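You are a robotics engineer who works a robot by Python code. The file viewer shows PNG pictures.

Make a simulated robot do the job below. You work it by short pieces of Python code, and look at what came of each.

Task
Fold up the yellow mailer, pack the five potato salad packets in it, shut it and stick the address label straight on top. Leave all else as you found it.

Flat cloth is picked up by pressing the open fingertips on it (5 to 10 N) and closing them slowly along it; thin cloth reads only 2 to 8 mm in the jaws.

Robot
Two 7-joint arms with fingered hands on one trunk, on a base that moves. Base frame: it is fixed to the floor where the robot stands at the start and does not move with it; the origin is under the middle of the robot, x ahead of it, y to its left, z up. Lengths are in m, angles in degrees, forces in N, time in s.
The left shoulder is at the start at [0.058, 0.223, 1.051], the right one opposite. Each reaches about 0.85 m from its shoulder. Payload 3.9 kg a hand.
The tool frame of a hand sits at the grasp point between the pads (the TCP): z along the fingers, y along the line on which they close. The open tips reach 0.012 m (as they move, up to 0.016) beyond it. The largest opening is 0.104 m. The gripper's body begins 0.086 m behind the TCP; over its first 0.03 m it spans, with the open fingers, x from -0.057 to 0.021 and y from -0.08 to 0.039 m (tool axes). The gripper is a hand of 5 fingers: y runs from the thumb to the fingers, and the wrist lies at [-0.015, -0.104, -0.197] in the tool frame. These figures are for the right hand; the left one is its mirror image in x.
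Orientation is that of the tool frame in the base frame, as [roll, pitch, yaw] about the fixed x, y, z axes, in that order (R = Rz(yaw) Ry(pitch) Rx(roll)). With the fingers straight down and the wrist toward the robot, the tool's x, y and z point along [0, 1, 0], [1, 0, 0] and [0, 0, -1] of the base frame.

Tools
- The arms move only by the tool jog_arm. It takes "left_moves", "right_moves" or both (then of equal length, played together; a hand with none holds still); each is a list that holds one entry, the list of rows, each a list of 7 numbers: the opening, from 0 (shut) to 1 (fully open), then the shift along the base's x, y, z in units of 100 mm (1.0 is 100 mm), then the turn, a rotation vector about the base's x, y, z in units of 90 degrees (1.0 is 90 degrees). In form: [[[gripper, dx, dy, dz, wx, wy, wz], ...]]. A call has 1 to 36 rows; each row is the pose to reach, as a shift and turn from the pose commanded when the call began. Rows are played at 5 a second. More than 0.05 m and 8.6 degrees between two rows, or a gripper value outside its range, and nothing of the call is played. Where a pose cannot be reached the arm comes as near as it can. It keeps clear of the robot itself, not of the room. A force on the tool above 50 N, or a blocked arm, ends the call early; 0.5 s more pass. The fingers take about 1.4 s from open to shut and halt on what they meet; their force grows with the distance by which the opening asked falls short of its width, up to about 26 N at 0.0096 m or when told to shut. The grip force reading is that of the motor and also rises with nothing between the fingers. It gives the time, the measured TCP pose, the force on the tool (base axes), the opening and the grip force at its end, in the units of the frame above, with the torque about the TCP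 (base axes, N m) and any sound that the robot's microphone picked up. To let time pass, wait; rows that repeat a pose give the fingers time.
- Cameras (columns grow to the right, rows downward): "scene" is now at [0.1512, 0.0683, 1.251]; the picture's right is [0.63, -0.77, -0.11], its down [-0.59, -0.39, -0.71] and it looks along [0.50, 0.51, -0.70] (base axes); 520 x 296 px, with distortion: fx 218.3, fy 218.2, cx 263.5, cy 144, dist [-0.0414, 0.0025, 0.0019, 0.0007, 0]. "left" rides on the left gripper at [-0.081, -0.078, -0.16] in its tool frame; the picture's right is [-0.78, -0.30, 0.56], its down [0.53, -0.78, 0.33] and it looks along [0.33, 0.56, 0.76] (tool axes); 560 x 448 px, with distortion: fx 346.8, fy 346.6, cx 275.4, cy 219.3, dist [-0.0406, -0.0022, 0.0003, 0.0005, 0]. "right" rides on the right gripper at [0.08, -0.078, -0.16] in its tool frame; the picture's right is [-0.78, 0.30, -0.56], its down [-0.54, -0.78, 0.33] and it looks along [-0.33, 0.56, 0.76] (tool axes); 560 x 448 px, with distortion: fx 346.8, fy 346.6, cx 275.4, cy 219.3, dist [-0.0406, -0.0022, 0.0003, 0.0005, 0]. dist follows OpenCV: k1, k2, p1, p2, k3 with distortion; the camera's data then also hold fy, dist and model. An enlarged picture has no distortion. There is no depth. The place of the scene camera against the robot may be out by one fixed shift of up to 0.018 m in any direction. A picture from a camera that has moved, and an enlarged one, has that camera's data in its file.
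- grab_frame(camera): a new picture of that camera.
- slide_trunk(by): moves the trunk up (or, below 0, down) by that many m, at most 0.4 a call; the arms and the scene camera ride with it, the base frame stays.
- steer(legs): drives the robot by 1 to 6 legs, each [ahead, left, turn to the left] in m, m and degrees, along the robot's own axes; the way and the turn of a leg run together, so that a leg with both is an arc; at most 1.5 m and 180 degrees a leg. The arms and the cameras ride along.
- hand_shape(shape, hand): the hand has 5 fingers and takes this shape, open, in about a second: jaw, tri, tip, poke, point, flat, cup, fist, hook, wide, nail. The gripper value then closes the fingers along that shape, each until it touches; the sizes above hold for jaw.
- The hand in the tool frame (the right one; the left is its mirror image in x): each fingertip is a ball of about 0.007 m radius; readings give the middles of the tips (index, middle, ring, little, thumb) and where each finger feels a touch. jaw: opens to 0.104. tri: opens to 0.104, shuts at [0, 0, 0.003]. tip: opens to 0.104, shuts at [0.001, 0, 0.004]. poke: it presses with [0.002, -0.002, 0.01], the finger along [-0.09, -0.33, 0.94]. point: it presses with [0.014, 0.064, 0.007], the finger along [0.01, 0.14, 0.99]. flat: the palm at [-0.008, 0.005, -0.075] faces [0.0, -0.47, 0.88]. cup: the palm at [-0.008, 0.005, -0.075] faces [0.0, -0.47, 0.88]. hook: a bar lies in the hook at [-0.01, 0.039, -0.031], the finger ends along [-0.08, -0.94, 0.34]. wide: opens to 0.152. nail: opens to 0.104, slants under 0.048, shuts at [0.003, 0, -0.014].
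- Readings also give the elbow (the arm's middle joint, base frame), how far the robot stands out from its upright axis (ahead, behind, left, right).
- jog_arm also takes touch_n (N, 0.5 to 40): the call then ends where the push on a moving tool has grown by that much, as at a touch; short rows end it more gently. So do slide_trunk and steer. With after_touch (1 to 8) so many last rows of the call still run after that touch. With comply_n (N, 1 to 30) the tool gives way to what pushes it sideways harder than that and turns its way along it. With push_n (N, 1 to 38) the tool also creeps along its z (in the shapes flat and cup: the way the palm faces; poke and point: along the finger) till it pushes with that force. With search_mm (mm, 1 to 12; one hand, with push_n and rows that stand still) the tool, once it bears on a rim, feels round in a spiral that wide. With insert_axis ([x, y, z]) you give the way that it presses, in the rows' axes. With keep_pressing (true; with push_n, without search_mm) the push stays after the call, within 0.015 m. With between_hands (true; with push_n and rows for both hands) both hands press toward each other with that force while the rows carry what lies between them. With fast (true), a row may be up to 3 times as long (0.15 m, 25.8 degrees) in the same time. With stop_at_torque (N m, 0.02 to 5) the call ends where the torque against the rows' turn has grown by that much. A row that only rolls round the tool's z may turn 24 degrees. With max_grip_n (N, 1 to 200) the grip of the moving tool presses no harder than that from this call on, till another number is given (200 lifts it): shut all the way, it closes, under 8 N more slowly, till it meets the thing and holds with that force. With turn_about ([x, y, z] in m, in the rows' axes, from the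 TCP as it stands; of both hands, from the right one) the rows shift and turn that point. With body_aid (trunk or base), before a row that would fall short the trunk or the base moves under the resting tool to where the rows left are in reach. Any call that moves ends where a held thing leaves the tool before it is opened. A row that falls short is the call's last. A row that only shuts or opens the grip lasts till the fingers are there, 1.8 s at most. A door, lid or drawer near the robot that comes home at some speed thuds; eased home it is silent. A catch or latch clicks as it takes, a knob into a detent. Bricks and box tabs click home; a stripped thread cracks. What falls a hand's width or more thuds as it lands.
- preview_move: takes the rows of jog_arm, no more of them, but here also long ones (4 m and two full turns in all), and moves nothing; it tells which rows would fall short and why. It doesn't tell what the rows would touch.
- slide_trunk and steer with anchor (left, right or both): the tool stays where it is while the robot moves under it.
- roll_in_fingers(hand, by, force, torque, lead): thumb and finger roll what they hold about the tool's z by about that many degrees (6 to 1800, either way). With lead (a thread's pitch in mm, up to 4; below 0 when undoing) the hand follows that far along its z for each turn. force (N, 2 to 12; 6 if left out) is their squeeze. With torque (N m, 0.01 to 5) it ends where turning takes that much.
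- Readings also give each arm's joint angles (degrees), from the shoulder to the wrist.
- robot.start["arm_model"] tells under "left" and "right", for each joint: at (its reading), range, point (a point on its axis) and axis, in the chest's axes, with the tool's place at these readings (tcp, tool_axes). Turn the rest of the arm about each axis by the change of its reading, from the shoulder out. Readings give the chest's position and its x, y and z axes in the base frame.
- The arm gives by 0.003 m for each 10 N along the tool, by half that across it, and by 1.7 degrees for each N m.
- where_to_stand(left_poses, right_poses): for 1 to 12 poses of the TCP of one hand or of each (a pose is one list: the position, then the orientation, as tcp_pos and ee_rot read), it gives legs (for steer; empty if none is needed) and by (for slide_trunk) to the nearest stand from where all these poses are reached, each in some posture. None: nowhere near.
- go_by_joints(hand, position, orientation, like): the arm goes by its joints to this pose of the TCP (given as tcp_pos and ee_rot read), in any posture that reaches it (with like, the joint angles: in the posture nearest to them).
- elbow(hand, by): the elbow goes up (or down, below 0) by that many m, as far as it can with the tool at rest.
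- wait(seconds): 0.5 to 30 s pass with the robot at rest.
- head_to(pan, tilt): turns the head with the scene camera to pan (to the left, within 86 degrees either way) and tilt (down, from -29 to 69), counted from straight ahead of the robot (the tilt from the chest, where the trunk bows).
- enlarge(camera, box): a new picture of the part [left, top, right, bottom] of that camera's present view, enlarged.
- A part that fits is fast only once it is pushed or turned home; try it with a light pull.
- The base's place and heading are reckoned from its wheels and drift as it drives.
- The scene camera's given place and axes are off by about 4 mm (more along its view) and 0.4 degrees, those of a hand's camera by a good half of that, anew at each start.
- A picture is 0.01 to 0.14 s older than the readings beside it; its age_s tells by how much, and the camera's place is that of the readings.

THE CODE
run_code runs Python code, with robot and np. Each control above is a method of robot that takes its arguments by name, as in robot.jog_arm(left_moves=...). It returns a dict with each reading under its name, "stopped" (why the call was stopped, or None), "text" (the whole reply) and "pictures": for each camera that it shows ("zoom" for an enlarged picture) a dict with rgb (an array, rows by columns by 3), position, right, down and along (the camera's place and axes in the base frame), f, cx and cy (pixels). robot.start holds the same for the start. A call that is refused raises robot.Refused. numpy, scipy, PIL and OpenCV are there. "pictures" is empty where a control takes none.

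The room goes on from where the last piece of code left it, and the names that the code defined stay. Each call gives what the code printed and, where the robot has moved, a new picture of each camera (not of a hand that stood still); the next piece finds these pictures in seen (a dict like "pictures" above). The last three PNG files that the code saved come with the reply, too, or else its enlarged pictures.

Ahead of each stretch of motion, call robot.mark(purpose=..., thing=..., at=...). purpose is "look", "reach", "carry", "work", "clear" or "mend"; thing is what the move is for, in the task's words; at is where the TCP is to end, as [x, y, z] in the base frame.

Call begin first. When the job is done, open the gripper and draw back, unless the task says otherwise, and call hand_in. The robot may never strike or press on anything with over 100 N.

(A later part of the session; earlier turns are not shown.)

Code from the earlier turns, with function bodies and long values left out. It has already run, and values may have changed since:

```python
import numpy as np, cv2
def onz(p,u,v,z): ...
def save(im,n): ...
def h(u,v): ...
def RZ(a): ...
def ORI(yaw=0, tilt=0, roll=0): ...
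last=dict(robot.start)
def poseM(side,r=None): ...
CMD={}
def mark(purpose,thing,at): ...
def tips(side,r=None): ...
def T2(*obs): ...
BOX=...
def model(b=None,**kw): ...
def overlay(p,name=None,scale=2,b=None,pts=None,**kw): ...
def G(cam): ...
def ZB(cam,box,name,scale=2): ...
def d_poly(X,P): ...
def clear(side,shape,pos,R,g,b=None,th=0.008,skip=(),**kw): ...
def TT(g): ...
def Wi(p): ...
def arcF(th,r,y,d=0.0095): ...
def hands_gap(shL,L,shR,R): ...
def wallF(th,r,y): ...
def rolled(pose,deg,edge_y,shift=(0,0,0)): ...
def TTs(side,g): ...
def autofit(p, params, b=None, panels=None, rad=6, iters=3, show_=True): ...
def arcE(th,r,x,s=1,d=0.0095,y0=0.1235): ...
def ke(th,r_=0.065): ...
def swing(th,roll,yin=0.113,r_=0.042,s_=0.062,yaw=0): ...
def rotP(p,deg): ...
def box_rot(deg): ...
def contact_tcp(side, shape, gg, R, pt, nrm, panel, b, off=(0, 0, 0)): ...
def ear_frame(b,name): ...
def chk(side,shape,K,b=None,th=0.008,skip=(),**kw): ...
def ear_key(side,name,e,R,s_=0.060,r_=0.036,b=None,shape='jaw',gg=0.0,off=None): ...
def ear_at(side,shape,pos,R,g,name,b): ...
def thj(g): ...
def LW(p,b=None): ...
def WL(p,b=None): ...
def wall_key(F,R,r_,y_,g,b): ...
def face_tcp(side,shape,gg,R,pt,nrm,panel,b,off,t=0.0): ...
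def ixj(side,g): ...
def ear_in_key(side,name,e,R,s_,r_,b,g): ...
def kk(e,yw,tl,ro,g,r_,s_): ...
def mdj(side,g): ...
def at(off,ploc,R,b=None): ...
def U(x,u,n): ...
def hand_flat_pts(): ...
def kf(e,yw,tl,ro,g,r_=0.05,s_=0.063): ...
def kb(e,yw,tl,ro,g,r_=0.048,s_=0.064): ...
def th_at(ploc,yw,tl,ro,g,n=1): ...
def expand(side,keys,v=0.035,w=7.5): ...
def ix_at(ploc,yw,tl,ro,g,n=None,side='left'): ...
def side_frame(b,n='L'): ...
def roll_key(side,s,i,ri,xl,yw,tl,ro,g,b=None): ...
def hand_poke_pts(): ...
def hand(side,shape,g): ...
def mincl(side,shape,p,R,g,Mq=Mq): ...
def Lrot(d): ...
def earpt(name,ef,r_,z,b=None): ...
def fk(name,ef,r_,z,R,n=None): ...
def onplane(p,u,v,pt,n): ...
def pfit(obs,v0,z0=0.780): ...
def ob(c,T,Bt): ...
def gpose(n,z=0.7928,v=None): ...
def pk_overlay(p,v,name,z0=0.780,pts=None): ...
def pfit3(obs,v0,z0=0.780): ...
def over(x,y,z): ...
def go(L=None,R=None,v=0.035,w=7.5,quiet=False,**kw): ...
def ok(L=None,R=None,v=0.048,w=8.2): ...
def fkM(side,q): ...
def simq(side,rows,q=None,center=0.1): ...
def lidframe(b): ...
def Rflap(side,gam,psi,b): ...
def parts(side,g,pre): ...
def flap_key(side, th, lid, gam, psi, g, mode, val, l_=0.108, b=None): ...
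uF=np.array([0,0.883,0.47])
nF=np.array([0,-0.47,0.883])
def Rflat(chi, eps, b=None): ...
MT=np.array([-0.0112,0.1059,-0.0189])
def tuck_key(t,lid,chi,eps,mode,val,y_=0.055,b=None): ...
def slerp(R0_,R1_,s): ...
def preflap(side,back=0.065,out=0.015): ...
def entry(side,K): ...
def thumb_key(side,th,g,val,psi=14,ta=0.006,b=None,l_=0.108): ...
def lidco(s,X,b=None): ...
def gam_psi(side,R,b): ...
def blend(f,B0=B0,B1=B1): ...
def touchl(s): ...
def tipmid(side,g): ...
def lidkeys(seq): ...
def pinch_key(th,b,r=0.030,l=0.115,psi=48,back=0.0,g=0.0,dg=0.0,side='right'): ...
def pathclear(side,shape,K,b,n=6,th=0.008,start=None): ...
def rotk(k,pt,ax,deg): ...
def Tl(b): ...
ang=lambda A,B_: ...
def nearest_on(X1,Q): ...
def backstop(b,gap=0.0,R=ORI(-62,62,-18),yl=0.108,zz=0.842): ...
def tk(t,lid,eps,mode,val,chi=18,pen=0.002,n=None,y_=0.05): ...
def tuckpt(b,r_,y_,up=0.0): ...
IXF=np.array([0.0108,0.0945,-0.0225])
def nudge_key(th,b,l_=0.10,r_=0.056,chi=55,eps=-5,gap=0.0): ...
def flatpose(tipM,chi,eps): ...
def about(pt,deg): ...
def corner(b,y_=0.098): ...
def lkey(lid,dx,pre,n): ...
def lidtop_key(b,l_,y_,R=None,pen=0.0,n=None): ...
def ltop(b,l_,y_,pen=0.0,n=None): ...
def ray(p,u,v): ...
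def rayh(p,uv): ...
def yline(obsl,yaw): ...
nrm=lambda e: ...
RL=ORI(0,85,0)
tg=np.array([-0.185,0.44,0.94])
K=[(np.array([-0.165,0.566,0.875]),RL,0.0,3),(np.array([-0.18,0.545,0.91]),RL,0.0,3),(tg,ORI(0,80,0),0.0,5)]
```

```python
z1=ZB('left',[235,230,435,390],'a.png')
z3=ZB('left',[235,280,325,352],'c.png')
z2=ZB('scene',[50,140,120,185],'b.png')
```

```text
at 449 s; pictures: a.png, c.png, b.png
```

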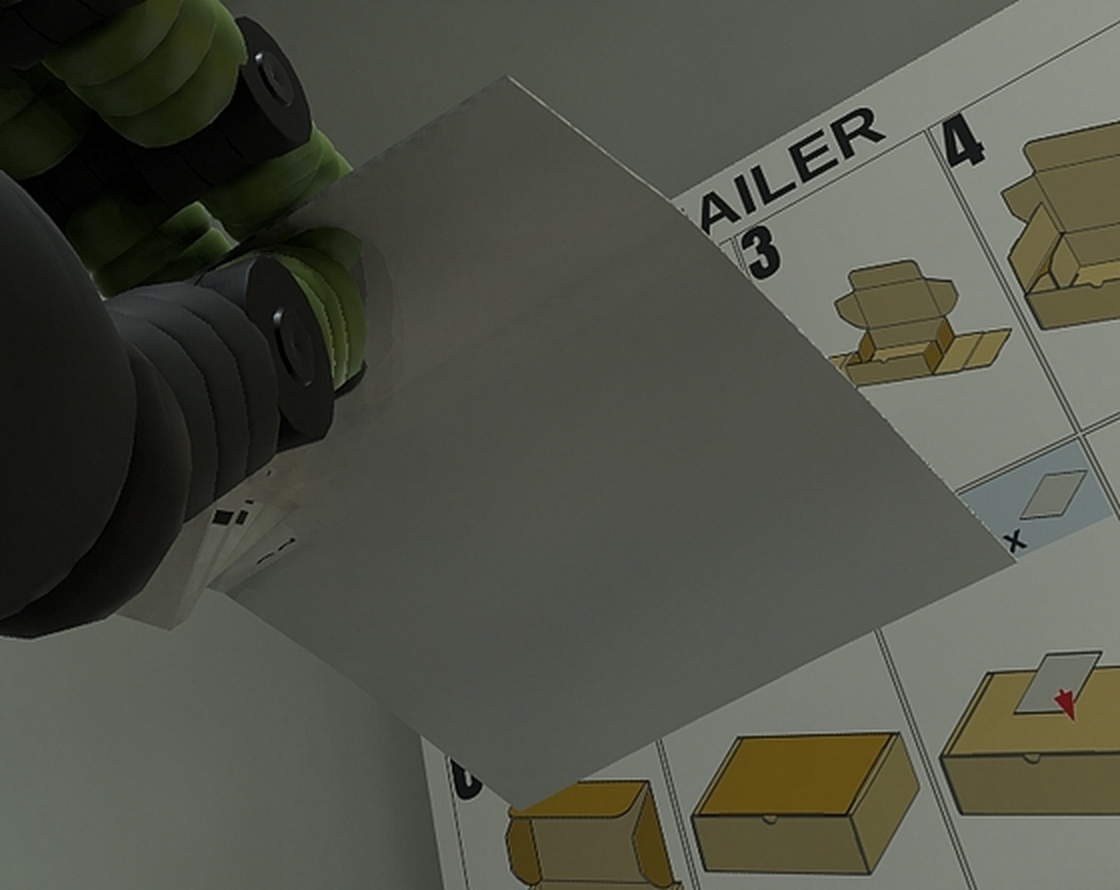

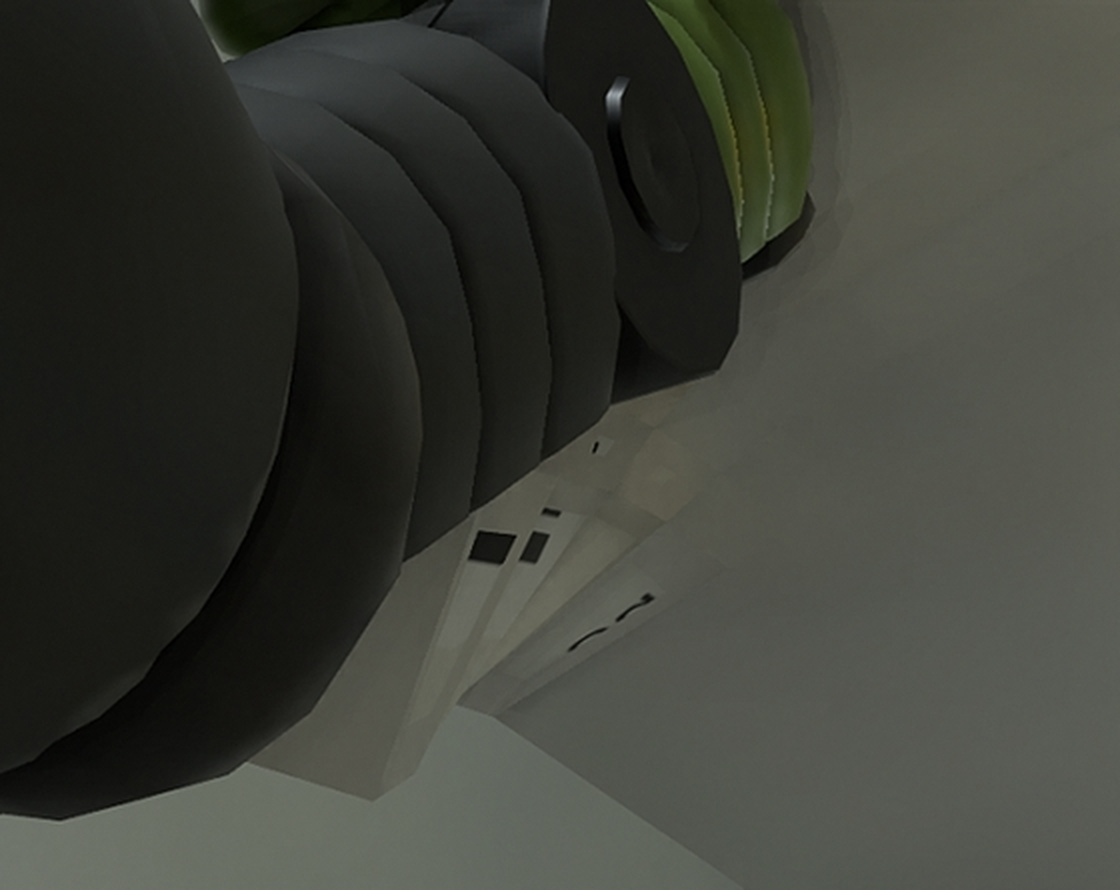

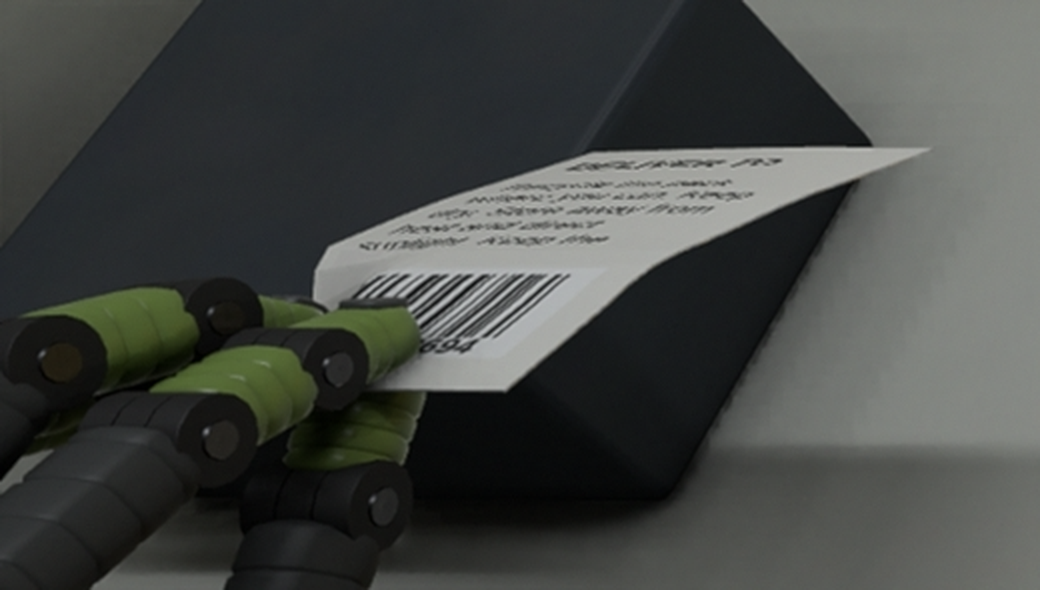

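```python
P={}
for n,a,b in [('NR',(510,76),(508,390)),('BR',(675,203),(645,272)),('FR',(1017,562),(930,149)),('FL',(521,811),(592,152)),('BL',(222,591),(326,247))]:
    x,e=T2((z1,*a),(z2,*b));P[n]=x;print(n,x.round(4),e)
p,Rm=poseM('left')
for n in P: print(n,(Rm.T@(P[n]-p)).round(4))
print(np.linalg.norm(P['FR']-P['FL']),np.linalg.norm(P['NR']-P['BR']),np.linalg.norm(P['FR']-P['BR']),np.linalg.norm(P['BL']-P['BR']))
print((tips('left',last)-p)@Rm)
print(last['text'])
```

```text
NR [-0.1891  0.4058  0.9412] [0.0022, 0.0022]
BR [-0.156   0.4054  0.9305] [0.0024, 0.0024]
FR [-0.0921  0.4046  0.8854] [0.0019, 0.0019]
FL [-0.0926  0.4793  0.8831] [0.0021, 0.0021]
BL [-0.1441  0.4803  0.9196] [0.002, 0.002]
NR [-0.0363  0.0018 -0.0089]
BR [-0.0366 -0.003   0.0255]
FR [-0.0374 -0.0365  0.0963]
FL [ 0.0373 -0.0385  0.0962]
BL [ 0.0382 -0.0113  0.0393]
0.07473081363053874 0.034760020597081255 0.078241930573031 0.07655338800873226
[[-0.0058  0.0065  0.0027]
 [ 0.0111  0.0052  0.0044]
 [ 0.0273 -0.0002 -0.0012]
 [ 0.0416  0.0042 -0.0126]
 [-0.0001 -0.0042  0.0023]]
time: 448.6
left_tcp_pos: [0.2775, 0.5452, 0.9377]
left_ee_rot: [99.9, 0.3, 115.4]
left_contact_force: [0.5, 0.0, -0.2]
left_moment: [-0.01, -0.01, -0.03]
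left_opening: 0.0002
left_grasp_force: 15.2
left_shape: jaw
left_fingertips: [[-0.0058, 0.0065, 0.0027], [0.0111, 0.0052, 0.0044], [0.0273, -0.0002, -0.0012], [0.0416, 0.0042, -0.0126], [-0.0001, -0.0042, 0.0023]]
left_touch: [[-0.0054, 0.0009, 0.0018], [0.0109, 0.0011, 0.003], -, -, [0.0004, 0.0002, 0.0028]]
left_joint angles: [-20.6, 9.9, 38.2, 109.0, -28.6, 37.0, 60.0]
left_elbow: [-0.0752, 0.2101, 0.8625]
right_tcp_pos: [0.6141, -0.0727, 0.8671]
right_ee_rot: [154.8, -3.9, 168.0]
right_contact_force: [-0.5, 0.6, 0.1]
right_moment: [-0.02, 0.0, 0.02]
right_opening: 0.0001
right_grasp_force: 0.0
right_shape: flat
right_fingertips: [[0.0121, 0.0966, -0.0251], [-0.0103, 0.1057, -0.0191], [-0.0325, 0.0981, -0.0227], [-0.0551, 0.0755, -0.036], [0.0398, 0.058, -0.047]]
right_joint angles: [63.8, 81.7, -88.8, 110.4, 150.7, -20.8, -80.7]
right_elbow: [0.4352, -0.4714, 1.1324]
left joints allow a turn about the tool's z of: [210.0, -80.0]
trunk travel left (down, up): [-0.277, 0.114]
robot x, y, heading: [0.1283, -0.0155, 25.3]
stands out: [0.505, 0.381, 0.512, 0.61]
chest position: [0.1119, -0.0245, 1.162]
chest axes: [[0.9014, 0.4304, -0.0475], [-0.4309, 0.9024, 0.0006], [0.0432, 0.0199, 0.9989]]
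head pan, tilt: [0.1, 48.0]
at 449 s; pictures: none, as the robot has not moved
```

```python
zb=ZB('scene',[215,112,325,175],'a.png')
zs=ZB('left',[490,280,560,345],'b.png')
print(BOX,MT,uF,nF,IXF)
```

```text
{'x': -0.0351, 'y': -0.0268, 'yaw': -2.7877, 'z': 0.783, 'pitch': 0.0, 'roll': 0.0, 'F': 76.659, 'B': 90, 'eFL': 90, 'eFR': 90, 'eBL': 90, 'eBR': 90, 'sL': 90, 'sR': 90, 'iL': 180, 'iR': 180, 'lid': 56.7524, 'dL': 87.3886, 'dR': 85.7198, 'tuck': 46.702} [-0.0112  0.1059 -0.0189] [0.    0.883 0.47 ] [ 0.    -0.47   0.883] [ 0.0108  0.0945 -0.0225]
at 449 s; pictures: a.png, b.png
```

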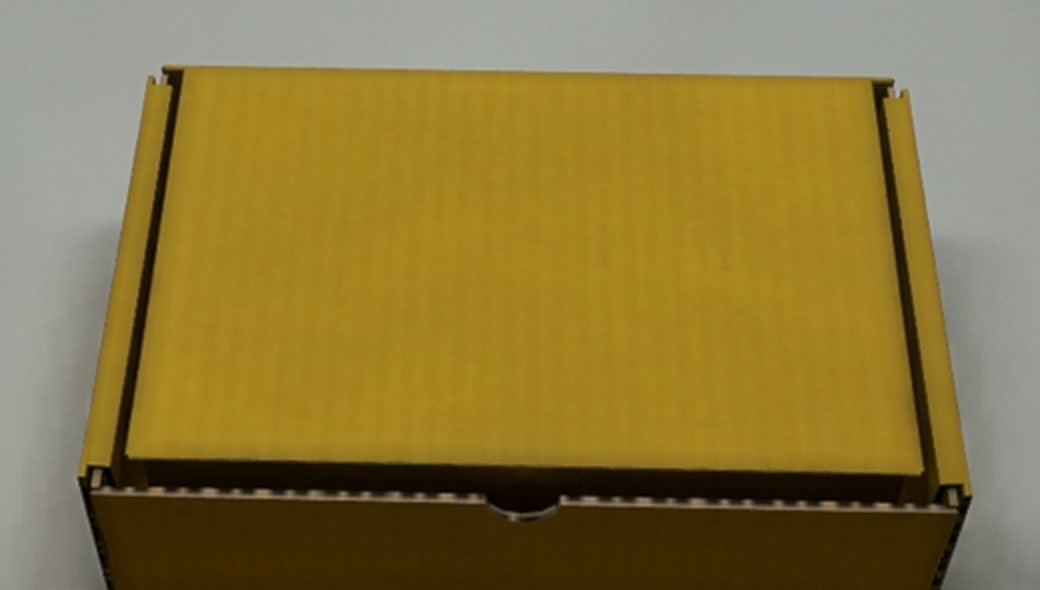

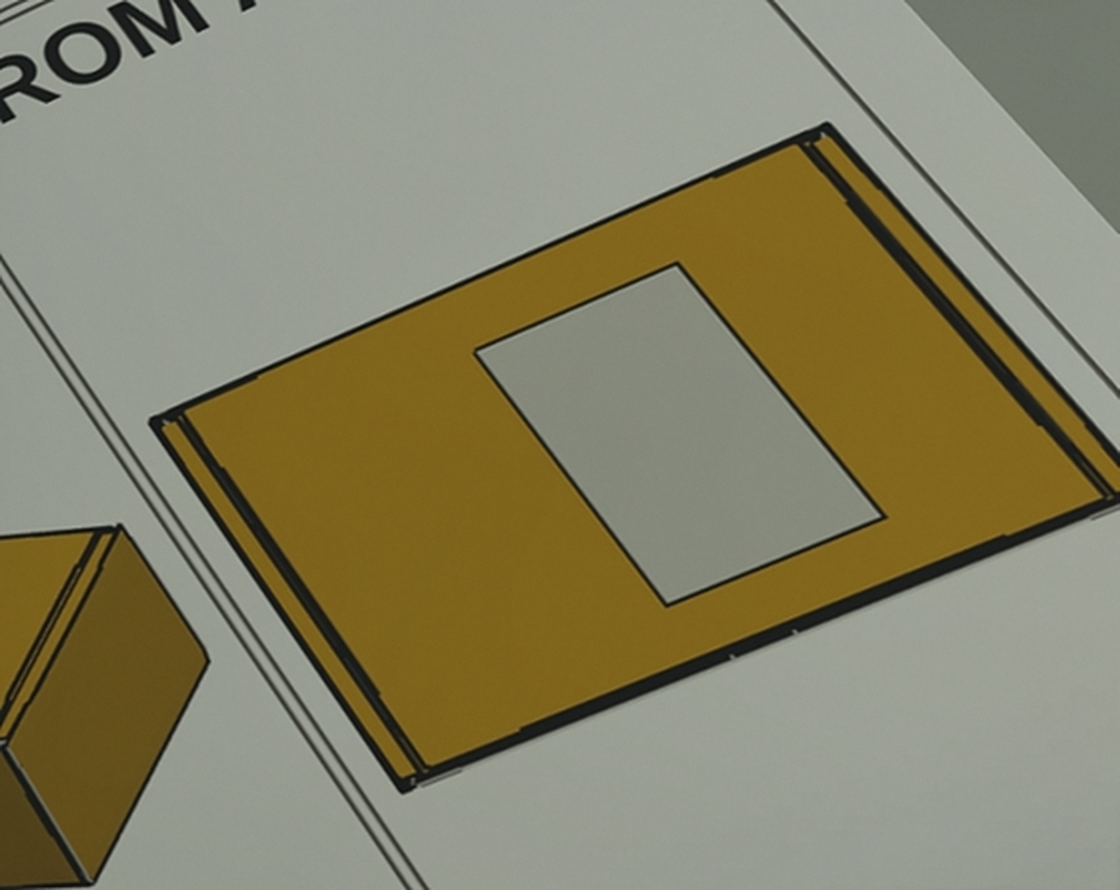

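```python
src=np.float32([(186,412),(797,146),(1106,497),(430,767)]);dst=np.float32([(0.0805,0.1165),(0.0805,-0.1165),(-0.0805,-0.1165),(-0.0805,0.1165)])
H=cv2.getPerspectiveTransform(src,dst)
q=cv2.perspectiveTransform(np.float32([[(475,353),(679,263),(886,517),(667,606)]]),H)[0];print(q.round(4),q.mean(0))
LC=[(184,68),(871,80),(922,473),(127,457)]
for z in (0.864,0.868,0.872,0.876):
    X=np.array([onz(zb,*h(*c),z) for c in LC]);print(z,X[:,:2].round(4).tolist(),'wb',np.linalg.norm(X[0]-X[1]).round(4),'wf',np.linalg.norm(X[2]-X[3]).round(4),'d',np.linalg.norm(X[0]-X[3]).round(4),np.linalg.norm(X[1]-X[2]).round(4),
      'yaw',[np.degrees(np.arctan2(*(X[a]-X[b])[[1,0]])).round(2) for a,b in((0,3),(1,2))],[np.degrees(np.arctan2(*(X[a]-X[b])[[1,0]])).round(2)-90 for a,b in((0,1),(3,2))],X.mean(0).round(4))
```

```text
[[ 0.0561  0.0182]
 [ 0.0569 -0.0584]
 [-0.0588 -0.0575]
 [-0.0589  0.0185]] [-0.0011763  -0.01978131]
0.864 [[0.0573, 0.0875], [0.0548, -0.1472], [-0.1072, -0.1434], [-0.1047, 0.0882]] wb 0.2347 wf 0.2316 d 0.162 0.162 yaw [np.float64(-0.25), np.float64(-1.33)] [np.float64(-0.6099999999999994), np.float64(-0.6099999999999994)] [-0.025  -0.0287  0.864 ]
0.868 [[0.0532, 0.0867], [0.0507, -0.1461], [-0.1099, -0.1424], [-0.1075, 0.0874]] wb 0.2328 wf 0.2297 d 0.1606 0.1606 yaw [np.float64(-0.25), np.float64(-1.33)] [np.float64(-0.6099999999999994), np.float64(-0.6099999999999994)] [-0.0284 -0.0286  0.868 ]
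0.872 [[0.0491, 0.0858], [0.0466, -0.145], [-0.1127, -0.1413], [-0.1103, 0.0865]] wb 0.2308 wf 0.2278 d 0.1593 0.1593 yaw [np.float64(-0.25), np.float64(-1.33)] [np.float64(-0.6099999999999994), np.float64(-0.6099999999999994)] [-0.0318 -0.0285  0.872 ]
0.876 [[0.045, 0.085], [0.0425, -0.1439], [-0.1154, -0.1402], [-0.113, 0.0857]] wb 0.2289 wf 0.2259 d 0.158 0.158 yaw [np.float64(-0.25), np.float64(-1.33)] [np.float64(-0.6099999999999994), np.float64(-0.6099999999999994)] [-0.0353 -0.0283  0.876 ]
at 449 s; pictures: none, as the robot has not moved
```

```python
BC=dict(BOX,x=-0.030,y=-0.0286,yaw=-0.7,F=85,B=87,lid=93,tuck=90,dL=90,dR=90)
Mo=model(BC)
print({k:np.round(v,3).tolist() for k,v in Mo.items() if k in('lid','F')})
overlay(zb,'a.png',b=BC)
for pit in (50,55,60,65,70,75,80):
    for z in np.arange(0.880,0.95,0.002):
        c=clear('left','jaw',np.array([-0.070,-0.048,z]),ORI(-0.7,pit,0),0.0,b=BC,th=0.004)
        if not c: print(pit,round(z,3),clear('left','jaw',np.array([-0.070,-0.048,z]),ORI(-0.7,pit,0),0.0,b=BC,th=0.008),clear('left','jaw',np.array([-0.070,-0.048,z]),ORI(-0.7,pit,0),0.1,b=BC,th=0.008));break
```

```text
{'lid': [[0.058, 0.087, 0.862], [-0.103, 0.089, 0.862], [-0.106, -0.144, 0.862], [0.055, -0.146, 0.862]]}
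50 0.884 {'lid': ('thtip', 5)} {'lid': ('thtip', 1), 'tuck': ('th1', 7)}
55 0.884 {'lid': ('thtip', 5), 'tuck': ('th1', 7)} {'front': ('th1', 7), 'lid': ('thtip', 1), 'tuck': ('th1', 5)}
60 0.884 {'front': ('th1', 5), 'lid': ('thtip', 5), 'tuck': ('th1', 4)} {'front': ('th1', 4), 'lid': ('thtip', 0), 'tuck': ('th1', 2)}
65 0.888 {'front': ('th1', 5), 'lid': ('th1', 7), 'tuck': ('th1', 5)} {'front': ('th1', 3), 'lid': ('thtip', 4), 'tuck': ('th1', 3)}
70 0.892 {'front': ('th1', 5), 'lid': ('th1', 8), 'tuck': ('th1', 7)} {'front': ('th1', 3), 'lid': ('th1', 5), 'tuck': ('th1', 4)}
75 0.896 {'front': ('th2', 5), 'lid': ('th1', 8), 'tuck': ('th1', 7)} {'front': ('th1', 3), 'lid': ('th1', 6), 'tuck': ('th1', 5)}
80 0.902 {'front': ('th2', 5)} {'front': ('th2', 4), 'tuck': ('th1', 7)}
at 449 s; pictures: a.png
```

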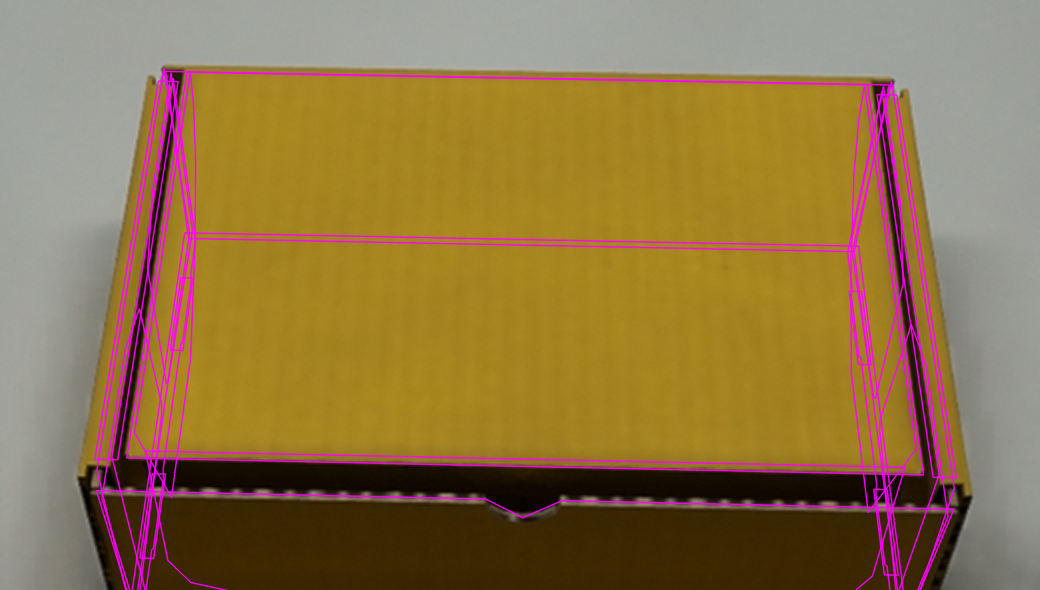

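```python
p,Rm=poseM('left')
for uv in [(375,800),(245,762),(415,772),(458,705),(497,716)]:
    o,d=rayh(z3,uv);o=Rm.T@(o-p);d=Rm.T@d
    print(uv,[(o+d*(x-o[0])/d[0]).round(4).tolist() for x in (0.026,0.032,0.037)])
YW=-0.7
hov=(np.array([-0.060,-0.049,0.936]),ORI(YW,80,0),0.0)
KC=[(np.array([-0.13,0.20,0.965]),ORI(0,80,0),0.0),(np.array([-0.075,0.0,0.955]),ORI(YW,80,0),0.0),hov]
print(ok(L=KC))
fin=(np.array([-0.070,-0.049,0.892]),ORI(YW,64,0),0.0)
print(ok(L=KC+[fin]))
BOX.update(BC)
print(CMD['right'][0],CMD['right'][0]+CMD['right'][1]@MT)
for k in KC+[fin]: print(hands_gap('jaw',k,'flat',CMD['right']))
for chi in (55,65,75,85):
  for eps in (-5,-12):
    k=flatpose([0.012,-0.04,0.874],chi,eps)
    T=np.array(last['right_fingertips'])@k[1].T+k[0]
    print(chi,eps,hands_gap('jaw',fin,'flat',k),T.round(3).tolist(),ok(R=[k]))
```

```text
(375, 800) [[0.026, -0.0232, 0.0034], [0.032, -0.0201, 0.0128], [0.037, -0.0175, 0.0206]]
(245, 762) [[0.026, -0.022, -0.0058], [0.032, -0.0189, 0.0031], [0.037, -0.0163, 0.0104]]
(415, 772) [[0.026, -0.0217, 0.0073], [0.032, -0.0185, 0.0169], [0.037, -0.0159, 0.0249]]
(458, 705) [[0.026, -0.0181, 0.0126], [0.032, -0.0147, 0.0225], [0.037, -0.0119, 0.0307]]
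(497, 716) [[0.026, -0.0184, 0.0157], [0.032, -0.015, 0.0258], [0.037, -0.0122, 0.0342]]
True
True
[-0.14127146 -0.25974565  0.86382135] [-0.075 -0.2    0.925]
('camtip', 'thtip', 331)
('camtip', 'thtip', 135)
('camtip', 'thtip', 94)
('camtip', 'thtip', 104)
55 -5 ('thtip', 'thtip', -5) [[-0.013, -0.035, 0.877], [0.011, -0.04, 0.874], [0.024, -0.059, 0.873], [0.027, -0.094, 0.873], [-0.061, -0.055, 0.883]] True
55 -12 ('ixtip', 'thtip', -10) [[-0.013, -0.035, 0.88], [0.011, -0.04, 0.874], [0.024, -0.059, 0.871], [0.027, -0.094, 0.871], [-0.06, -0.055, 0.892]] True
65 -5 ('ixtip', 'thtip', 3) [[-0.014, -0.04, 0.877], [0.011, -0.04, 0.874], [0.027, -0.057, 0.872], [0.036, -0.09, 0.873], [-0.058, -0.068, 0.882]] True
65 -12 ('ixtip', 'thtip', 0) [[-0.013, -0.04, 0.88], [0.011, -0.04, 0.874], [0.027, -0.057, 0.87], [0.036, -0.09, 0.87], [-0.056, -0.068, 0.891]] True
75 -5 ('ixtip', 'thtip', 15) [[-0.013, -0.044, 0.877], [0.011, -0.04, 0.874], [0.03, -0.054, 0.872], [0.045, -0.085, 0.872], [-0.052, -0.08, 0.882]] True
75 -12 ('ixtip', 'thtip', 13) [[-0.013, -0.044, 0.88], [0.011, -0.04, 0.874], [0.03, -0.054, 0.87], [0.044, -0.085, 0.868], [-0.05, -0.08, 0.889]] True
85 -5 ('ixtip', 'thtip', 27) [[-0.012, -0.049, 0.877], [0.011, -0.04, 0.874], [0.032, -0.051, 0.872], [0.052, -0.079, 0.871], [-0.044, -0.09, 0.881]] True
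85 -12 ('ixtip', 'thtip', 26) [[-0.012, -0.049, 0.88], [0.011, -0.04, 0.874], [0.032, -0.051, 0.869], [0.051, -0.079, 0.866], [-0.043, -0.09, 0.888]] True
at 449 s; pictures: scene
```

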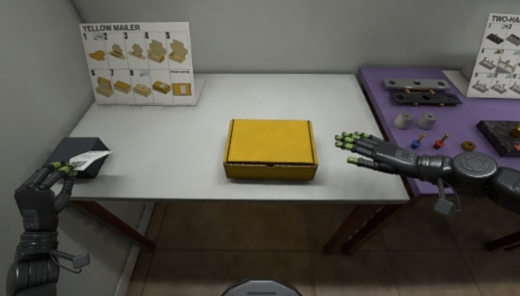

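```python
print(pathclear('left','jaw',KC,BC,th=0.02))
mark('carry','address label',hov[0])
r=go(L=KC,v=0.035)
z1=ZB('left',[235,230,515,448],'a.png')
zb=ZB('scene',[215,112,325,175],'b.png')
pr=G('right');save(cv2.resize(pr['rgb'],None,fx=2,fy=2,interpolation=cv2.INTER_CUBIC),'c.png')
```

```text
{}
t 455.5 stopped None
left M [-0.0589 -0.0492  0.9358] [-0.4, 79.8, -0.1] F [ 0.4 -0.3  0.9] open 0.0002 grip 14.7 q [13, 0, -51, 92, 71, 52, -79]
   index [-0.0556 -0.0532  0.9402] thumb [-0.0578 -0.0494  0.93  ]
   touch left [[-0.0558, -0.054, 0.9356], [-0.056, -0.0386, 0.9368], None, None, [-0.0561, -0.0497, 0.9349]]
at 455 s; pictures: scene, left, a.png, b.png, c.png
```

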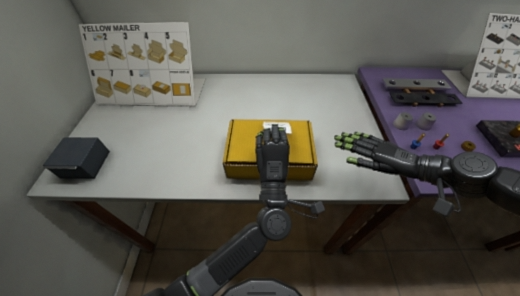

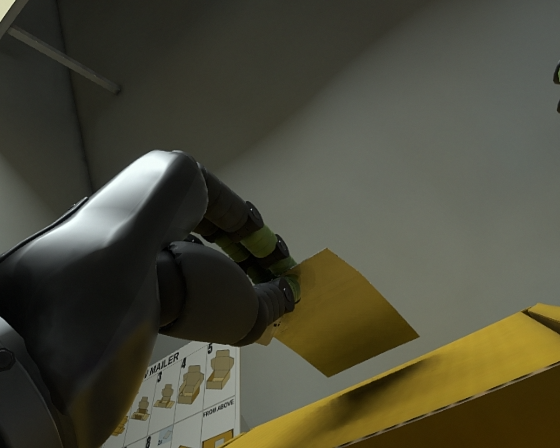

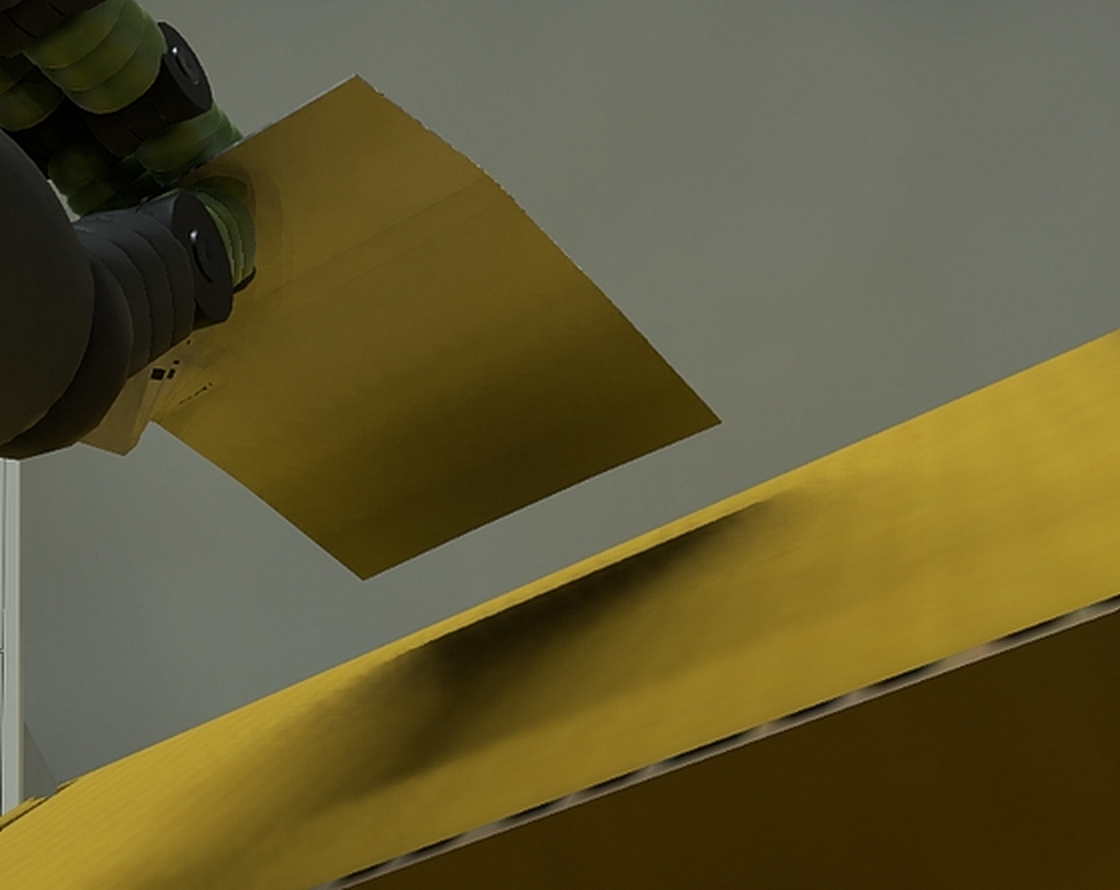

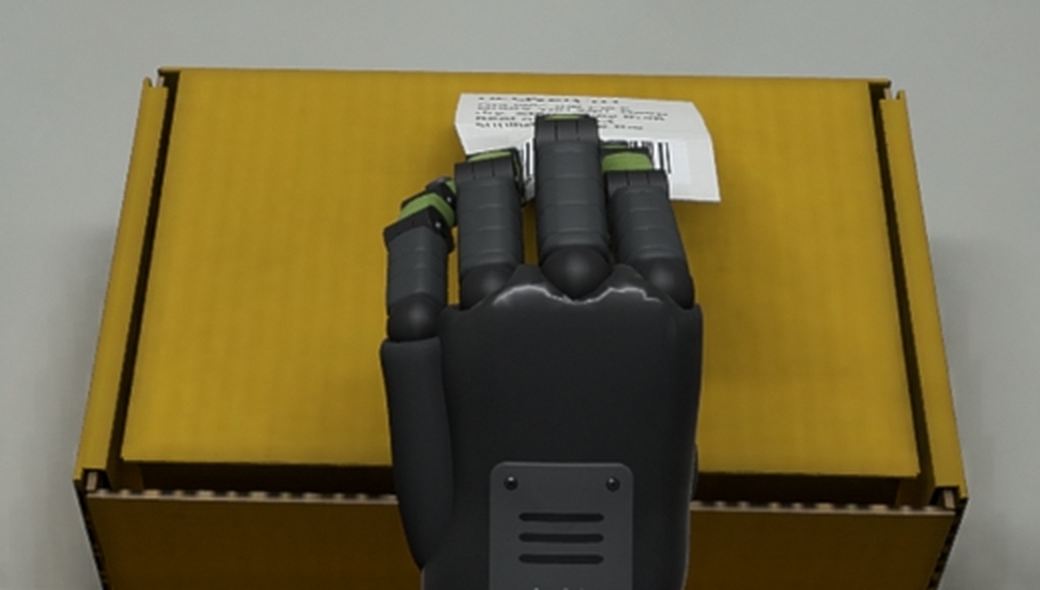

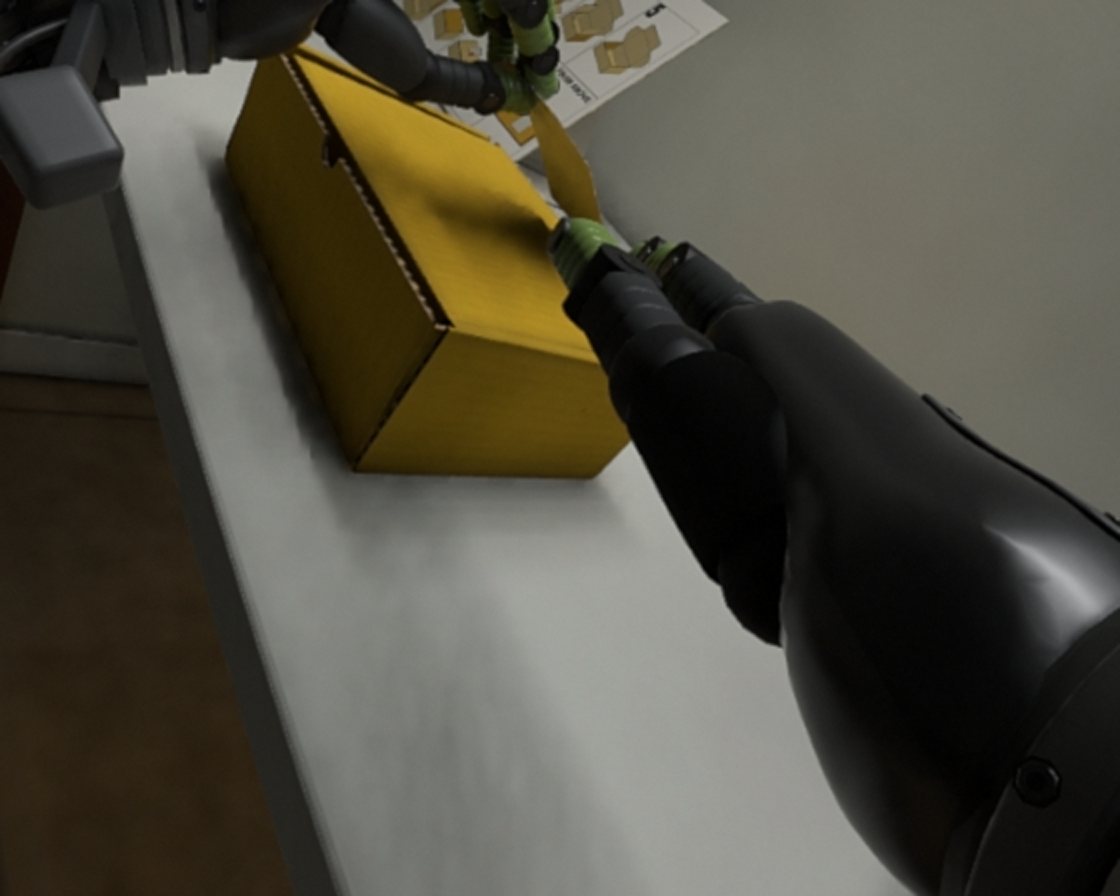

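```python
P={}
for n,a,b in [('NR',(357,75),(719,201)),('FR',(721,422),(692,101)),('FL',(364,580),(460,93))]:
    x,e=T2((z1,*a),(zb,*b));P[n]=x;print(n,x.round(4),e)
p,Rm=poseM('left')
for n in P: print(n,(Rm.T@(P[n]-p)).round(4))
d=P['FL']-P['FR'];print('far edge yaw',np.degrees(np.arctan2(d[1],d[0]))-90,np.linalg.norm(d),(P['FL']+P['FR'])/2)
d=P['FR']-P['NR'];print('right edge yaw',np.degrees(np.arctan2(d[1],d[0])))
LC=[(180,70),(868,82),(918,476),(123,460)]
X=np.array([onz(zb,*h(*c),0.866) for c in LC]);print(X.round(4),X.mean(0))
# lid back edge height from the left camera
for uv in [(200,728),(600,560),(1000,383)]:
    o,d=rayh(z1,uv);print((o+d*(0.054-o[0])/d[0]).round(4))
for uv in [(450,843),(1000,638)]:
    o,d=rayh(z1,uv);print((o+d*(-0.118-o[0])/d[0]).round(4))
# label far corners seen from the scene camera at the measured height
print([onz(zb,*h(*c),z).round(4) for c,z in (((692,101),P['FR'][2]),((460,93),P['FL'][2]),((719,201),P['NR'][2]))])
```

```text
NR [-0.0668 -0.0825  0.9375] [0.0012, 0.0012]
FR [ 0.0295 -0.0855  0.8794] [0.0008, 0.0008]
FL [ 0.032  -0.0095  0.88  ] [0.0009, 0.0009]
NR [-0.0333  0.0003 -0.0078]
FR [-0.0356 -0.0398  0.0972]
FL [ 0.0403 -0.0388  0.0991]
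far edge yaw -1.9131874278096035 0.07596145597376713 [ 0.03077041 -0.04750081  0.8796981 ]
right edge yaw -1.7822190663741069
[[ 0.0551  0.087   0.866 ]
 [ 0.0523 -0.1468  0.866 ]
 [-0.1089 -0.1429  0.866 ]
 [-0.1063  0.0875  0.866 ]] [-0.02693105 -0.02881493  0.866     ]
[0.054  0.0499 0.8666]
[ 0.054  -0.0484  0.8657]
[ 0.054  -0.1278  0.8663]
[-0.118  -0.0756  0.8648]
[-0.118  -0.1195  0.8649]
[array([ 0.0291, -0.0847,  0.8794]), array([ 0.0313, -0.0088,  0.88  ]), array([-0.0673, -0.0813,  0.9375])]
at 455 s; pictures: none, as the robot has not moved
```

```python
YW=0.5;yy=-0.0535
KL=[(np.array([-0.061,yy,0.929]),ORI(YW,80,0),0.0,3),(np.array([-0.061,yy,0.921]),ORI(YW,80,0),0.0,3),(np.array([-0.068,yy,0.909]),ORI(YW,75,0),0.0,3),(np.array([-0.072,yy,0.898]),ORI(YW,68,0),0.0,3)]
kr=flatpose([0.005,-0.115,0.905],78,-5)
KR=[(*kr,12)]
print(ok(L=KL,R=KR),pathclear('left','jaw',KL,dict(BC,z=0.787),th=0.012),pathclear('right','flat',KR,dict(BC,z=0.787),th=0.012),hands_gap('jaw',KL[-1],'flat',kr))
mark('carry','address label',KL[-1][0])
r=go(L=KL,R=KR)
z1=ZB('left',[235,230,515,448],'a.png')
zb=ZB('scene',[215,112,325,175],'b.png')
```

```text
True {'front': ('th1', 9, 3, np.float64(0.83)), 'tuck': ('th1', 10, 3, np.float64(1.0)), 'lid': ('th1', 11, 3, np.float64(1.0))} {} ('ixtip', 'ixtip', 64)
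  off left [ 0.0031 -0.0002 -0.0028] 0.4
  off right [ 0.0005 -0.0011  0.0039] 0.4
t 459.1 stopped None
left M [-0.0689 -0.0537  0.8952] [0.9, 68.0, -0.2] F [ 0.4  0.6 -1.1] open 0.0003 grip 15.0 q [11, -1, -53, 94, 85, 53, -91]
   index [-0.0633 -0.0603  0.899 ] thumb [-0.069  -0.054   0.8893]
right M [-0.0297 -0.1962  0.8452] [77.6, 27.2, 4.9] F [-0.8 -0.2 -0.1] open 0.0001 grip 0.1 q [63, 49, -75, 68, 143, -58, -86]
   index [-0.0199 -0.1221  0.9125] thumb [-0.0563 -0.1595  0.9167]
   touch left [[-0.0667, -0.0597, 0.8941], [-0.066, -0.0434, 0.8956], None, None, [-0.0657, -0.0546, 0.8941]]
at 459 s; pictures: scene, right, left, a.png, b.png
```

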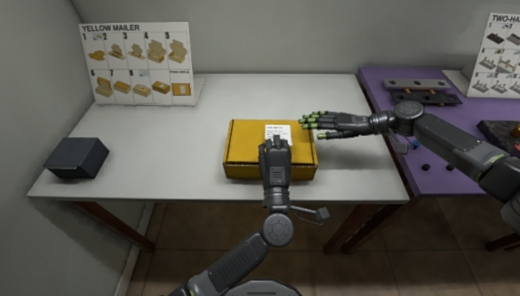

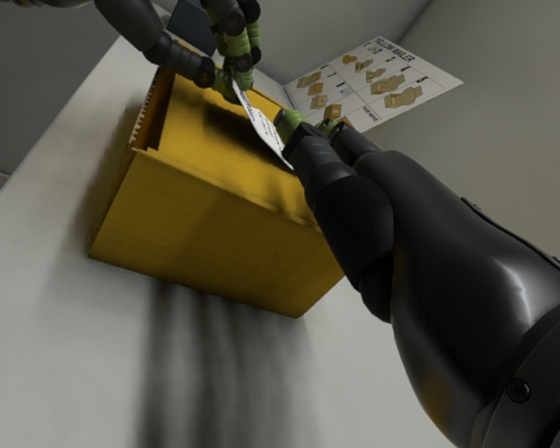

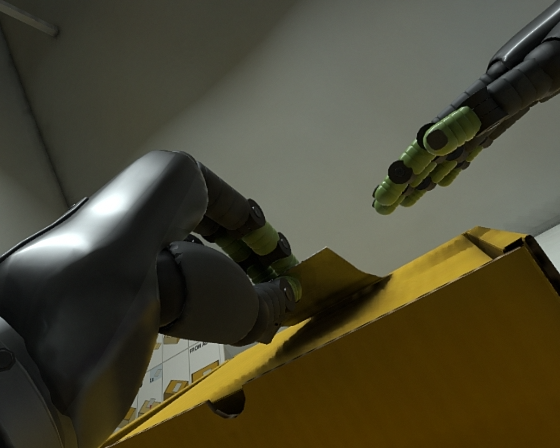

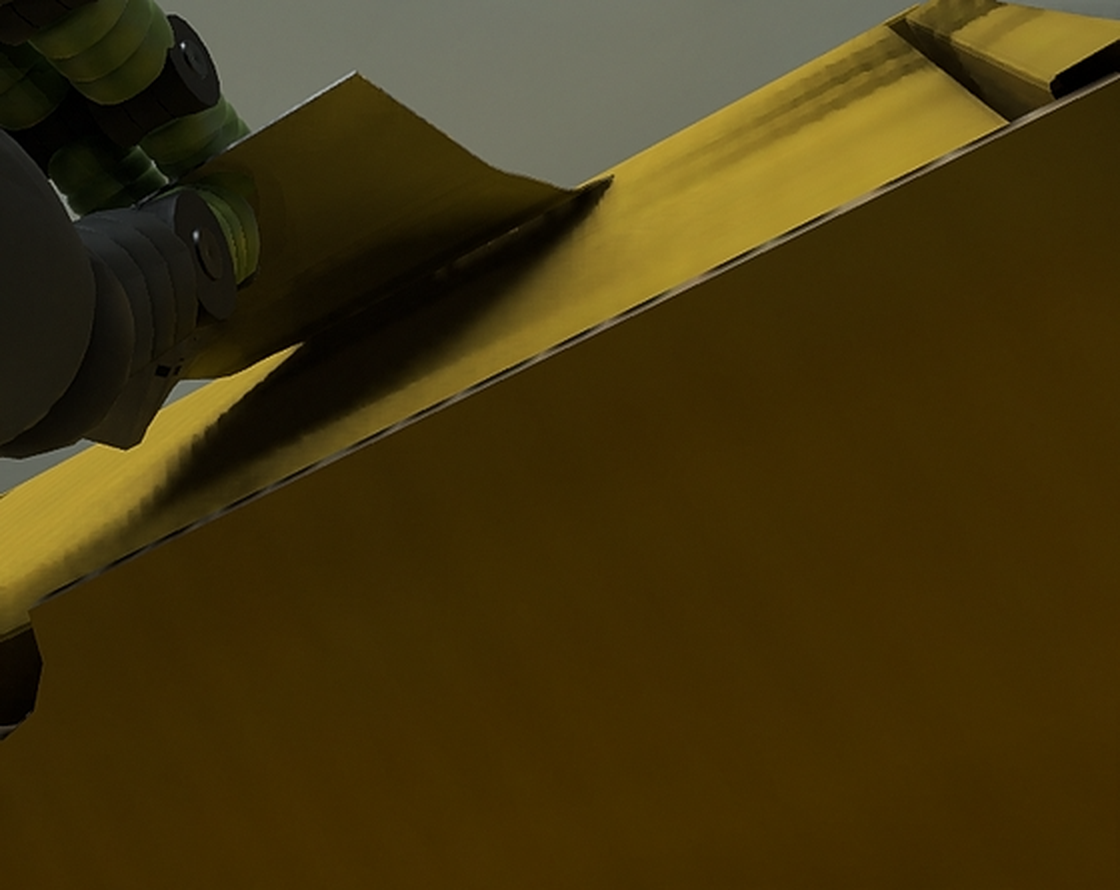

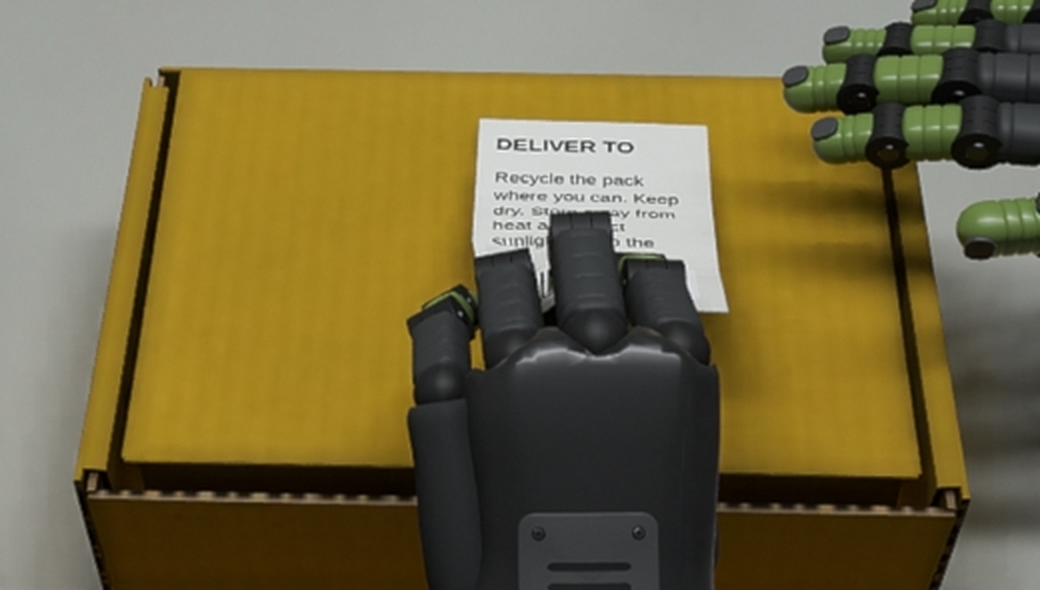

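```python
def lidlocal(z,LC,pts,zz=0.866):
    X=np.array([onz(z,*h(*c),zz) for c in LC]);c=X.mean(0)
    e=(X[0]-X[1])+(X[3]-X[2]);yaw=np.arctan2(e[1],e[0])-np.pi/2
    out=[]
    for q in pts:
        x=onz(z,*h(*q[:2]),q[2] if len(q)>2 else zz);out.append((RZ(-yaw)@(x-c)))
    return c,np.degrees(yaw),np.array(out)
LC=[(180,70),(868,82),(918,477),(123,461)]
NR,e=T2((z1,357,72),(zb,727,312));print(NR,e)
c,yw,Q=lidlocal(zb,LC,[(479,119),(707,126),(727,312,NR[2])]);print(c,yw,Q.round(4))
d=Q[0]-Q[1];print(np.degrees(np.arctan2(d[1],d[0]))-90,np.linalg.norm(d));d=Q[1]-Q[2];print(np.degrees(np.arctan2(d[1],d[0])))
zr=ZB('right',[190,40,350,168],'a.png')
print(tips('right',last).round(4))
```

```text
[-0.07498927 -0.08682419  0.8992207 ] [0.0005, 0.0005]
[-0.02693177 -0.02848443  0.866     ] -0.6508837604233009 [[ 0.06    0.0144  0.    ]
 [ 0.0586 -0.0614  0.    ]
 [-0.0476 -0.0584  0.0332]]
-1.040665764386958 0.07579122042629932
-1.5842117037280106
[[-0.0199 -0.1221  0.9125]
 [ 0.0041 -0.1163  0.9094]
 [ 0.0239 -0.1293  0.9072]
 [ 0.0404 -0.1597  0.9068]
 [-0.0563 -0.1595  0.9167]]
at 459 s; pictures: a.png
```

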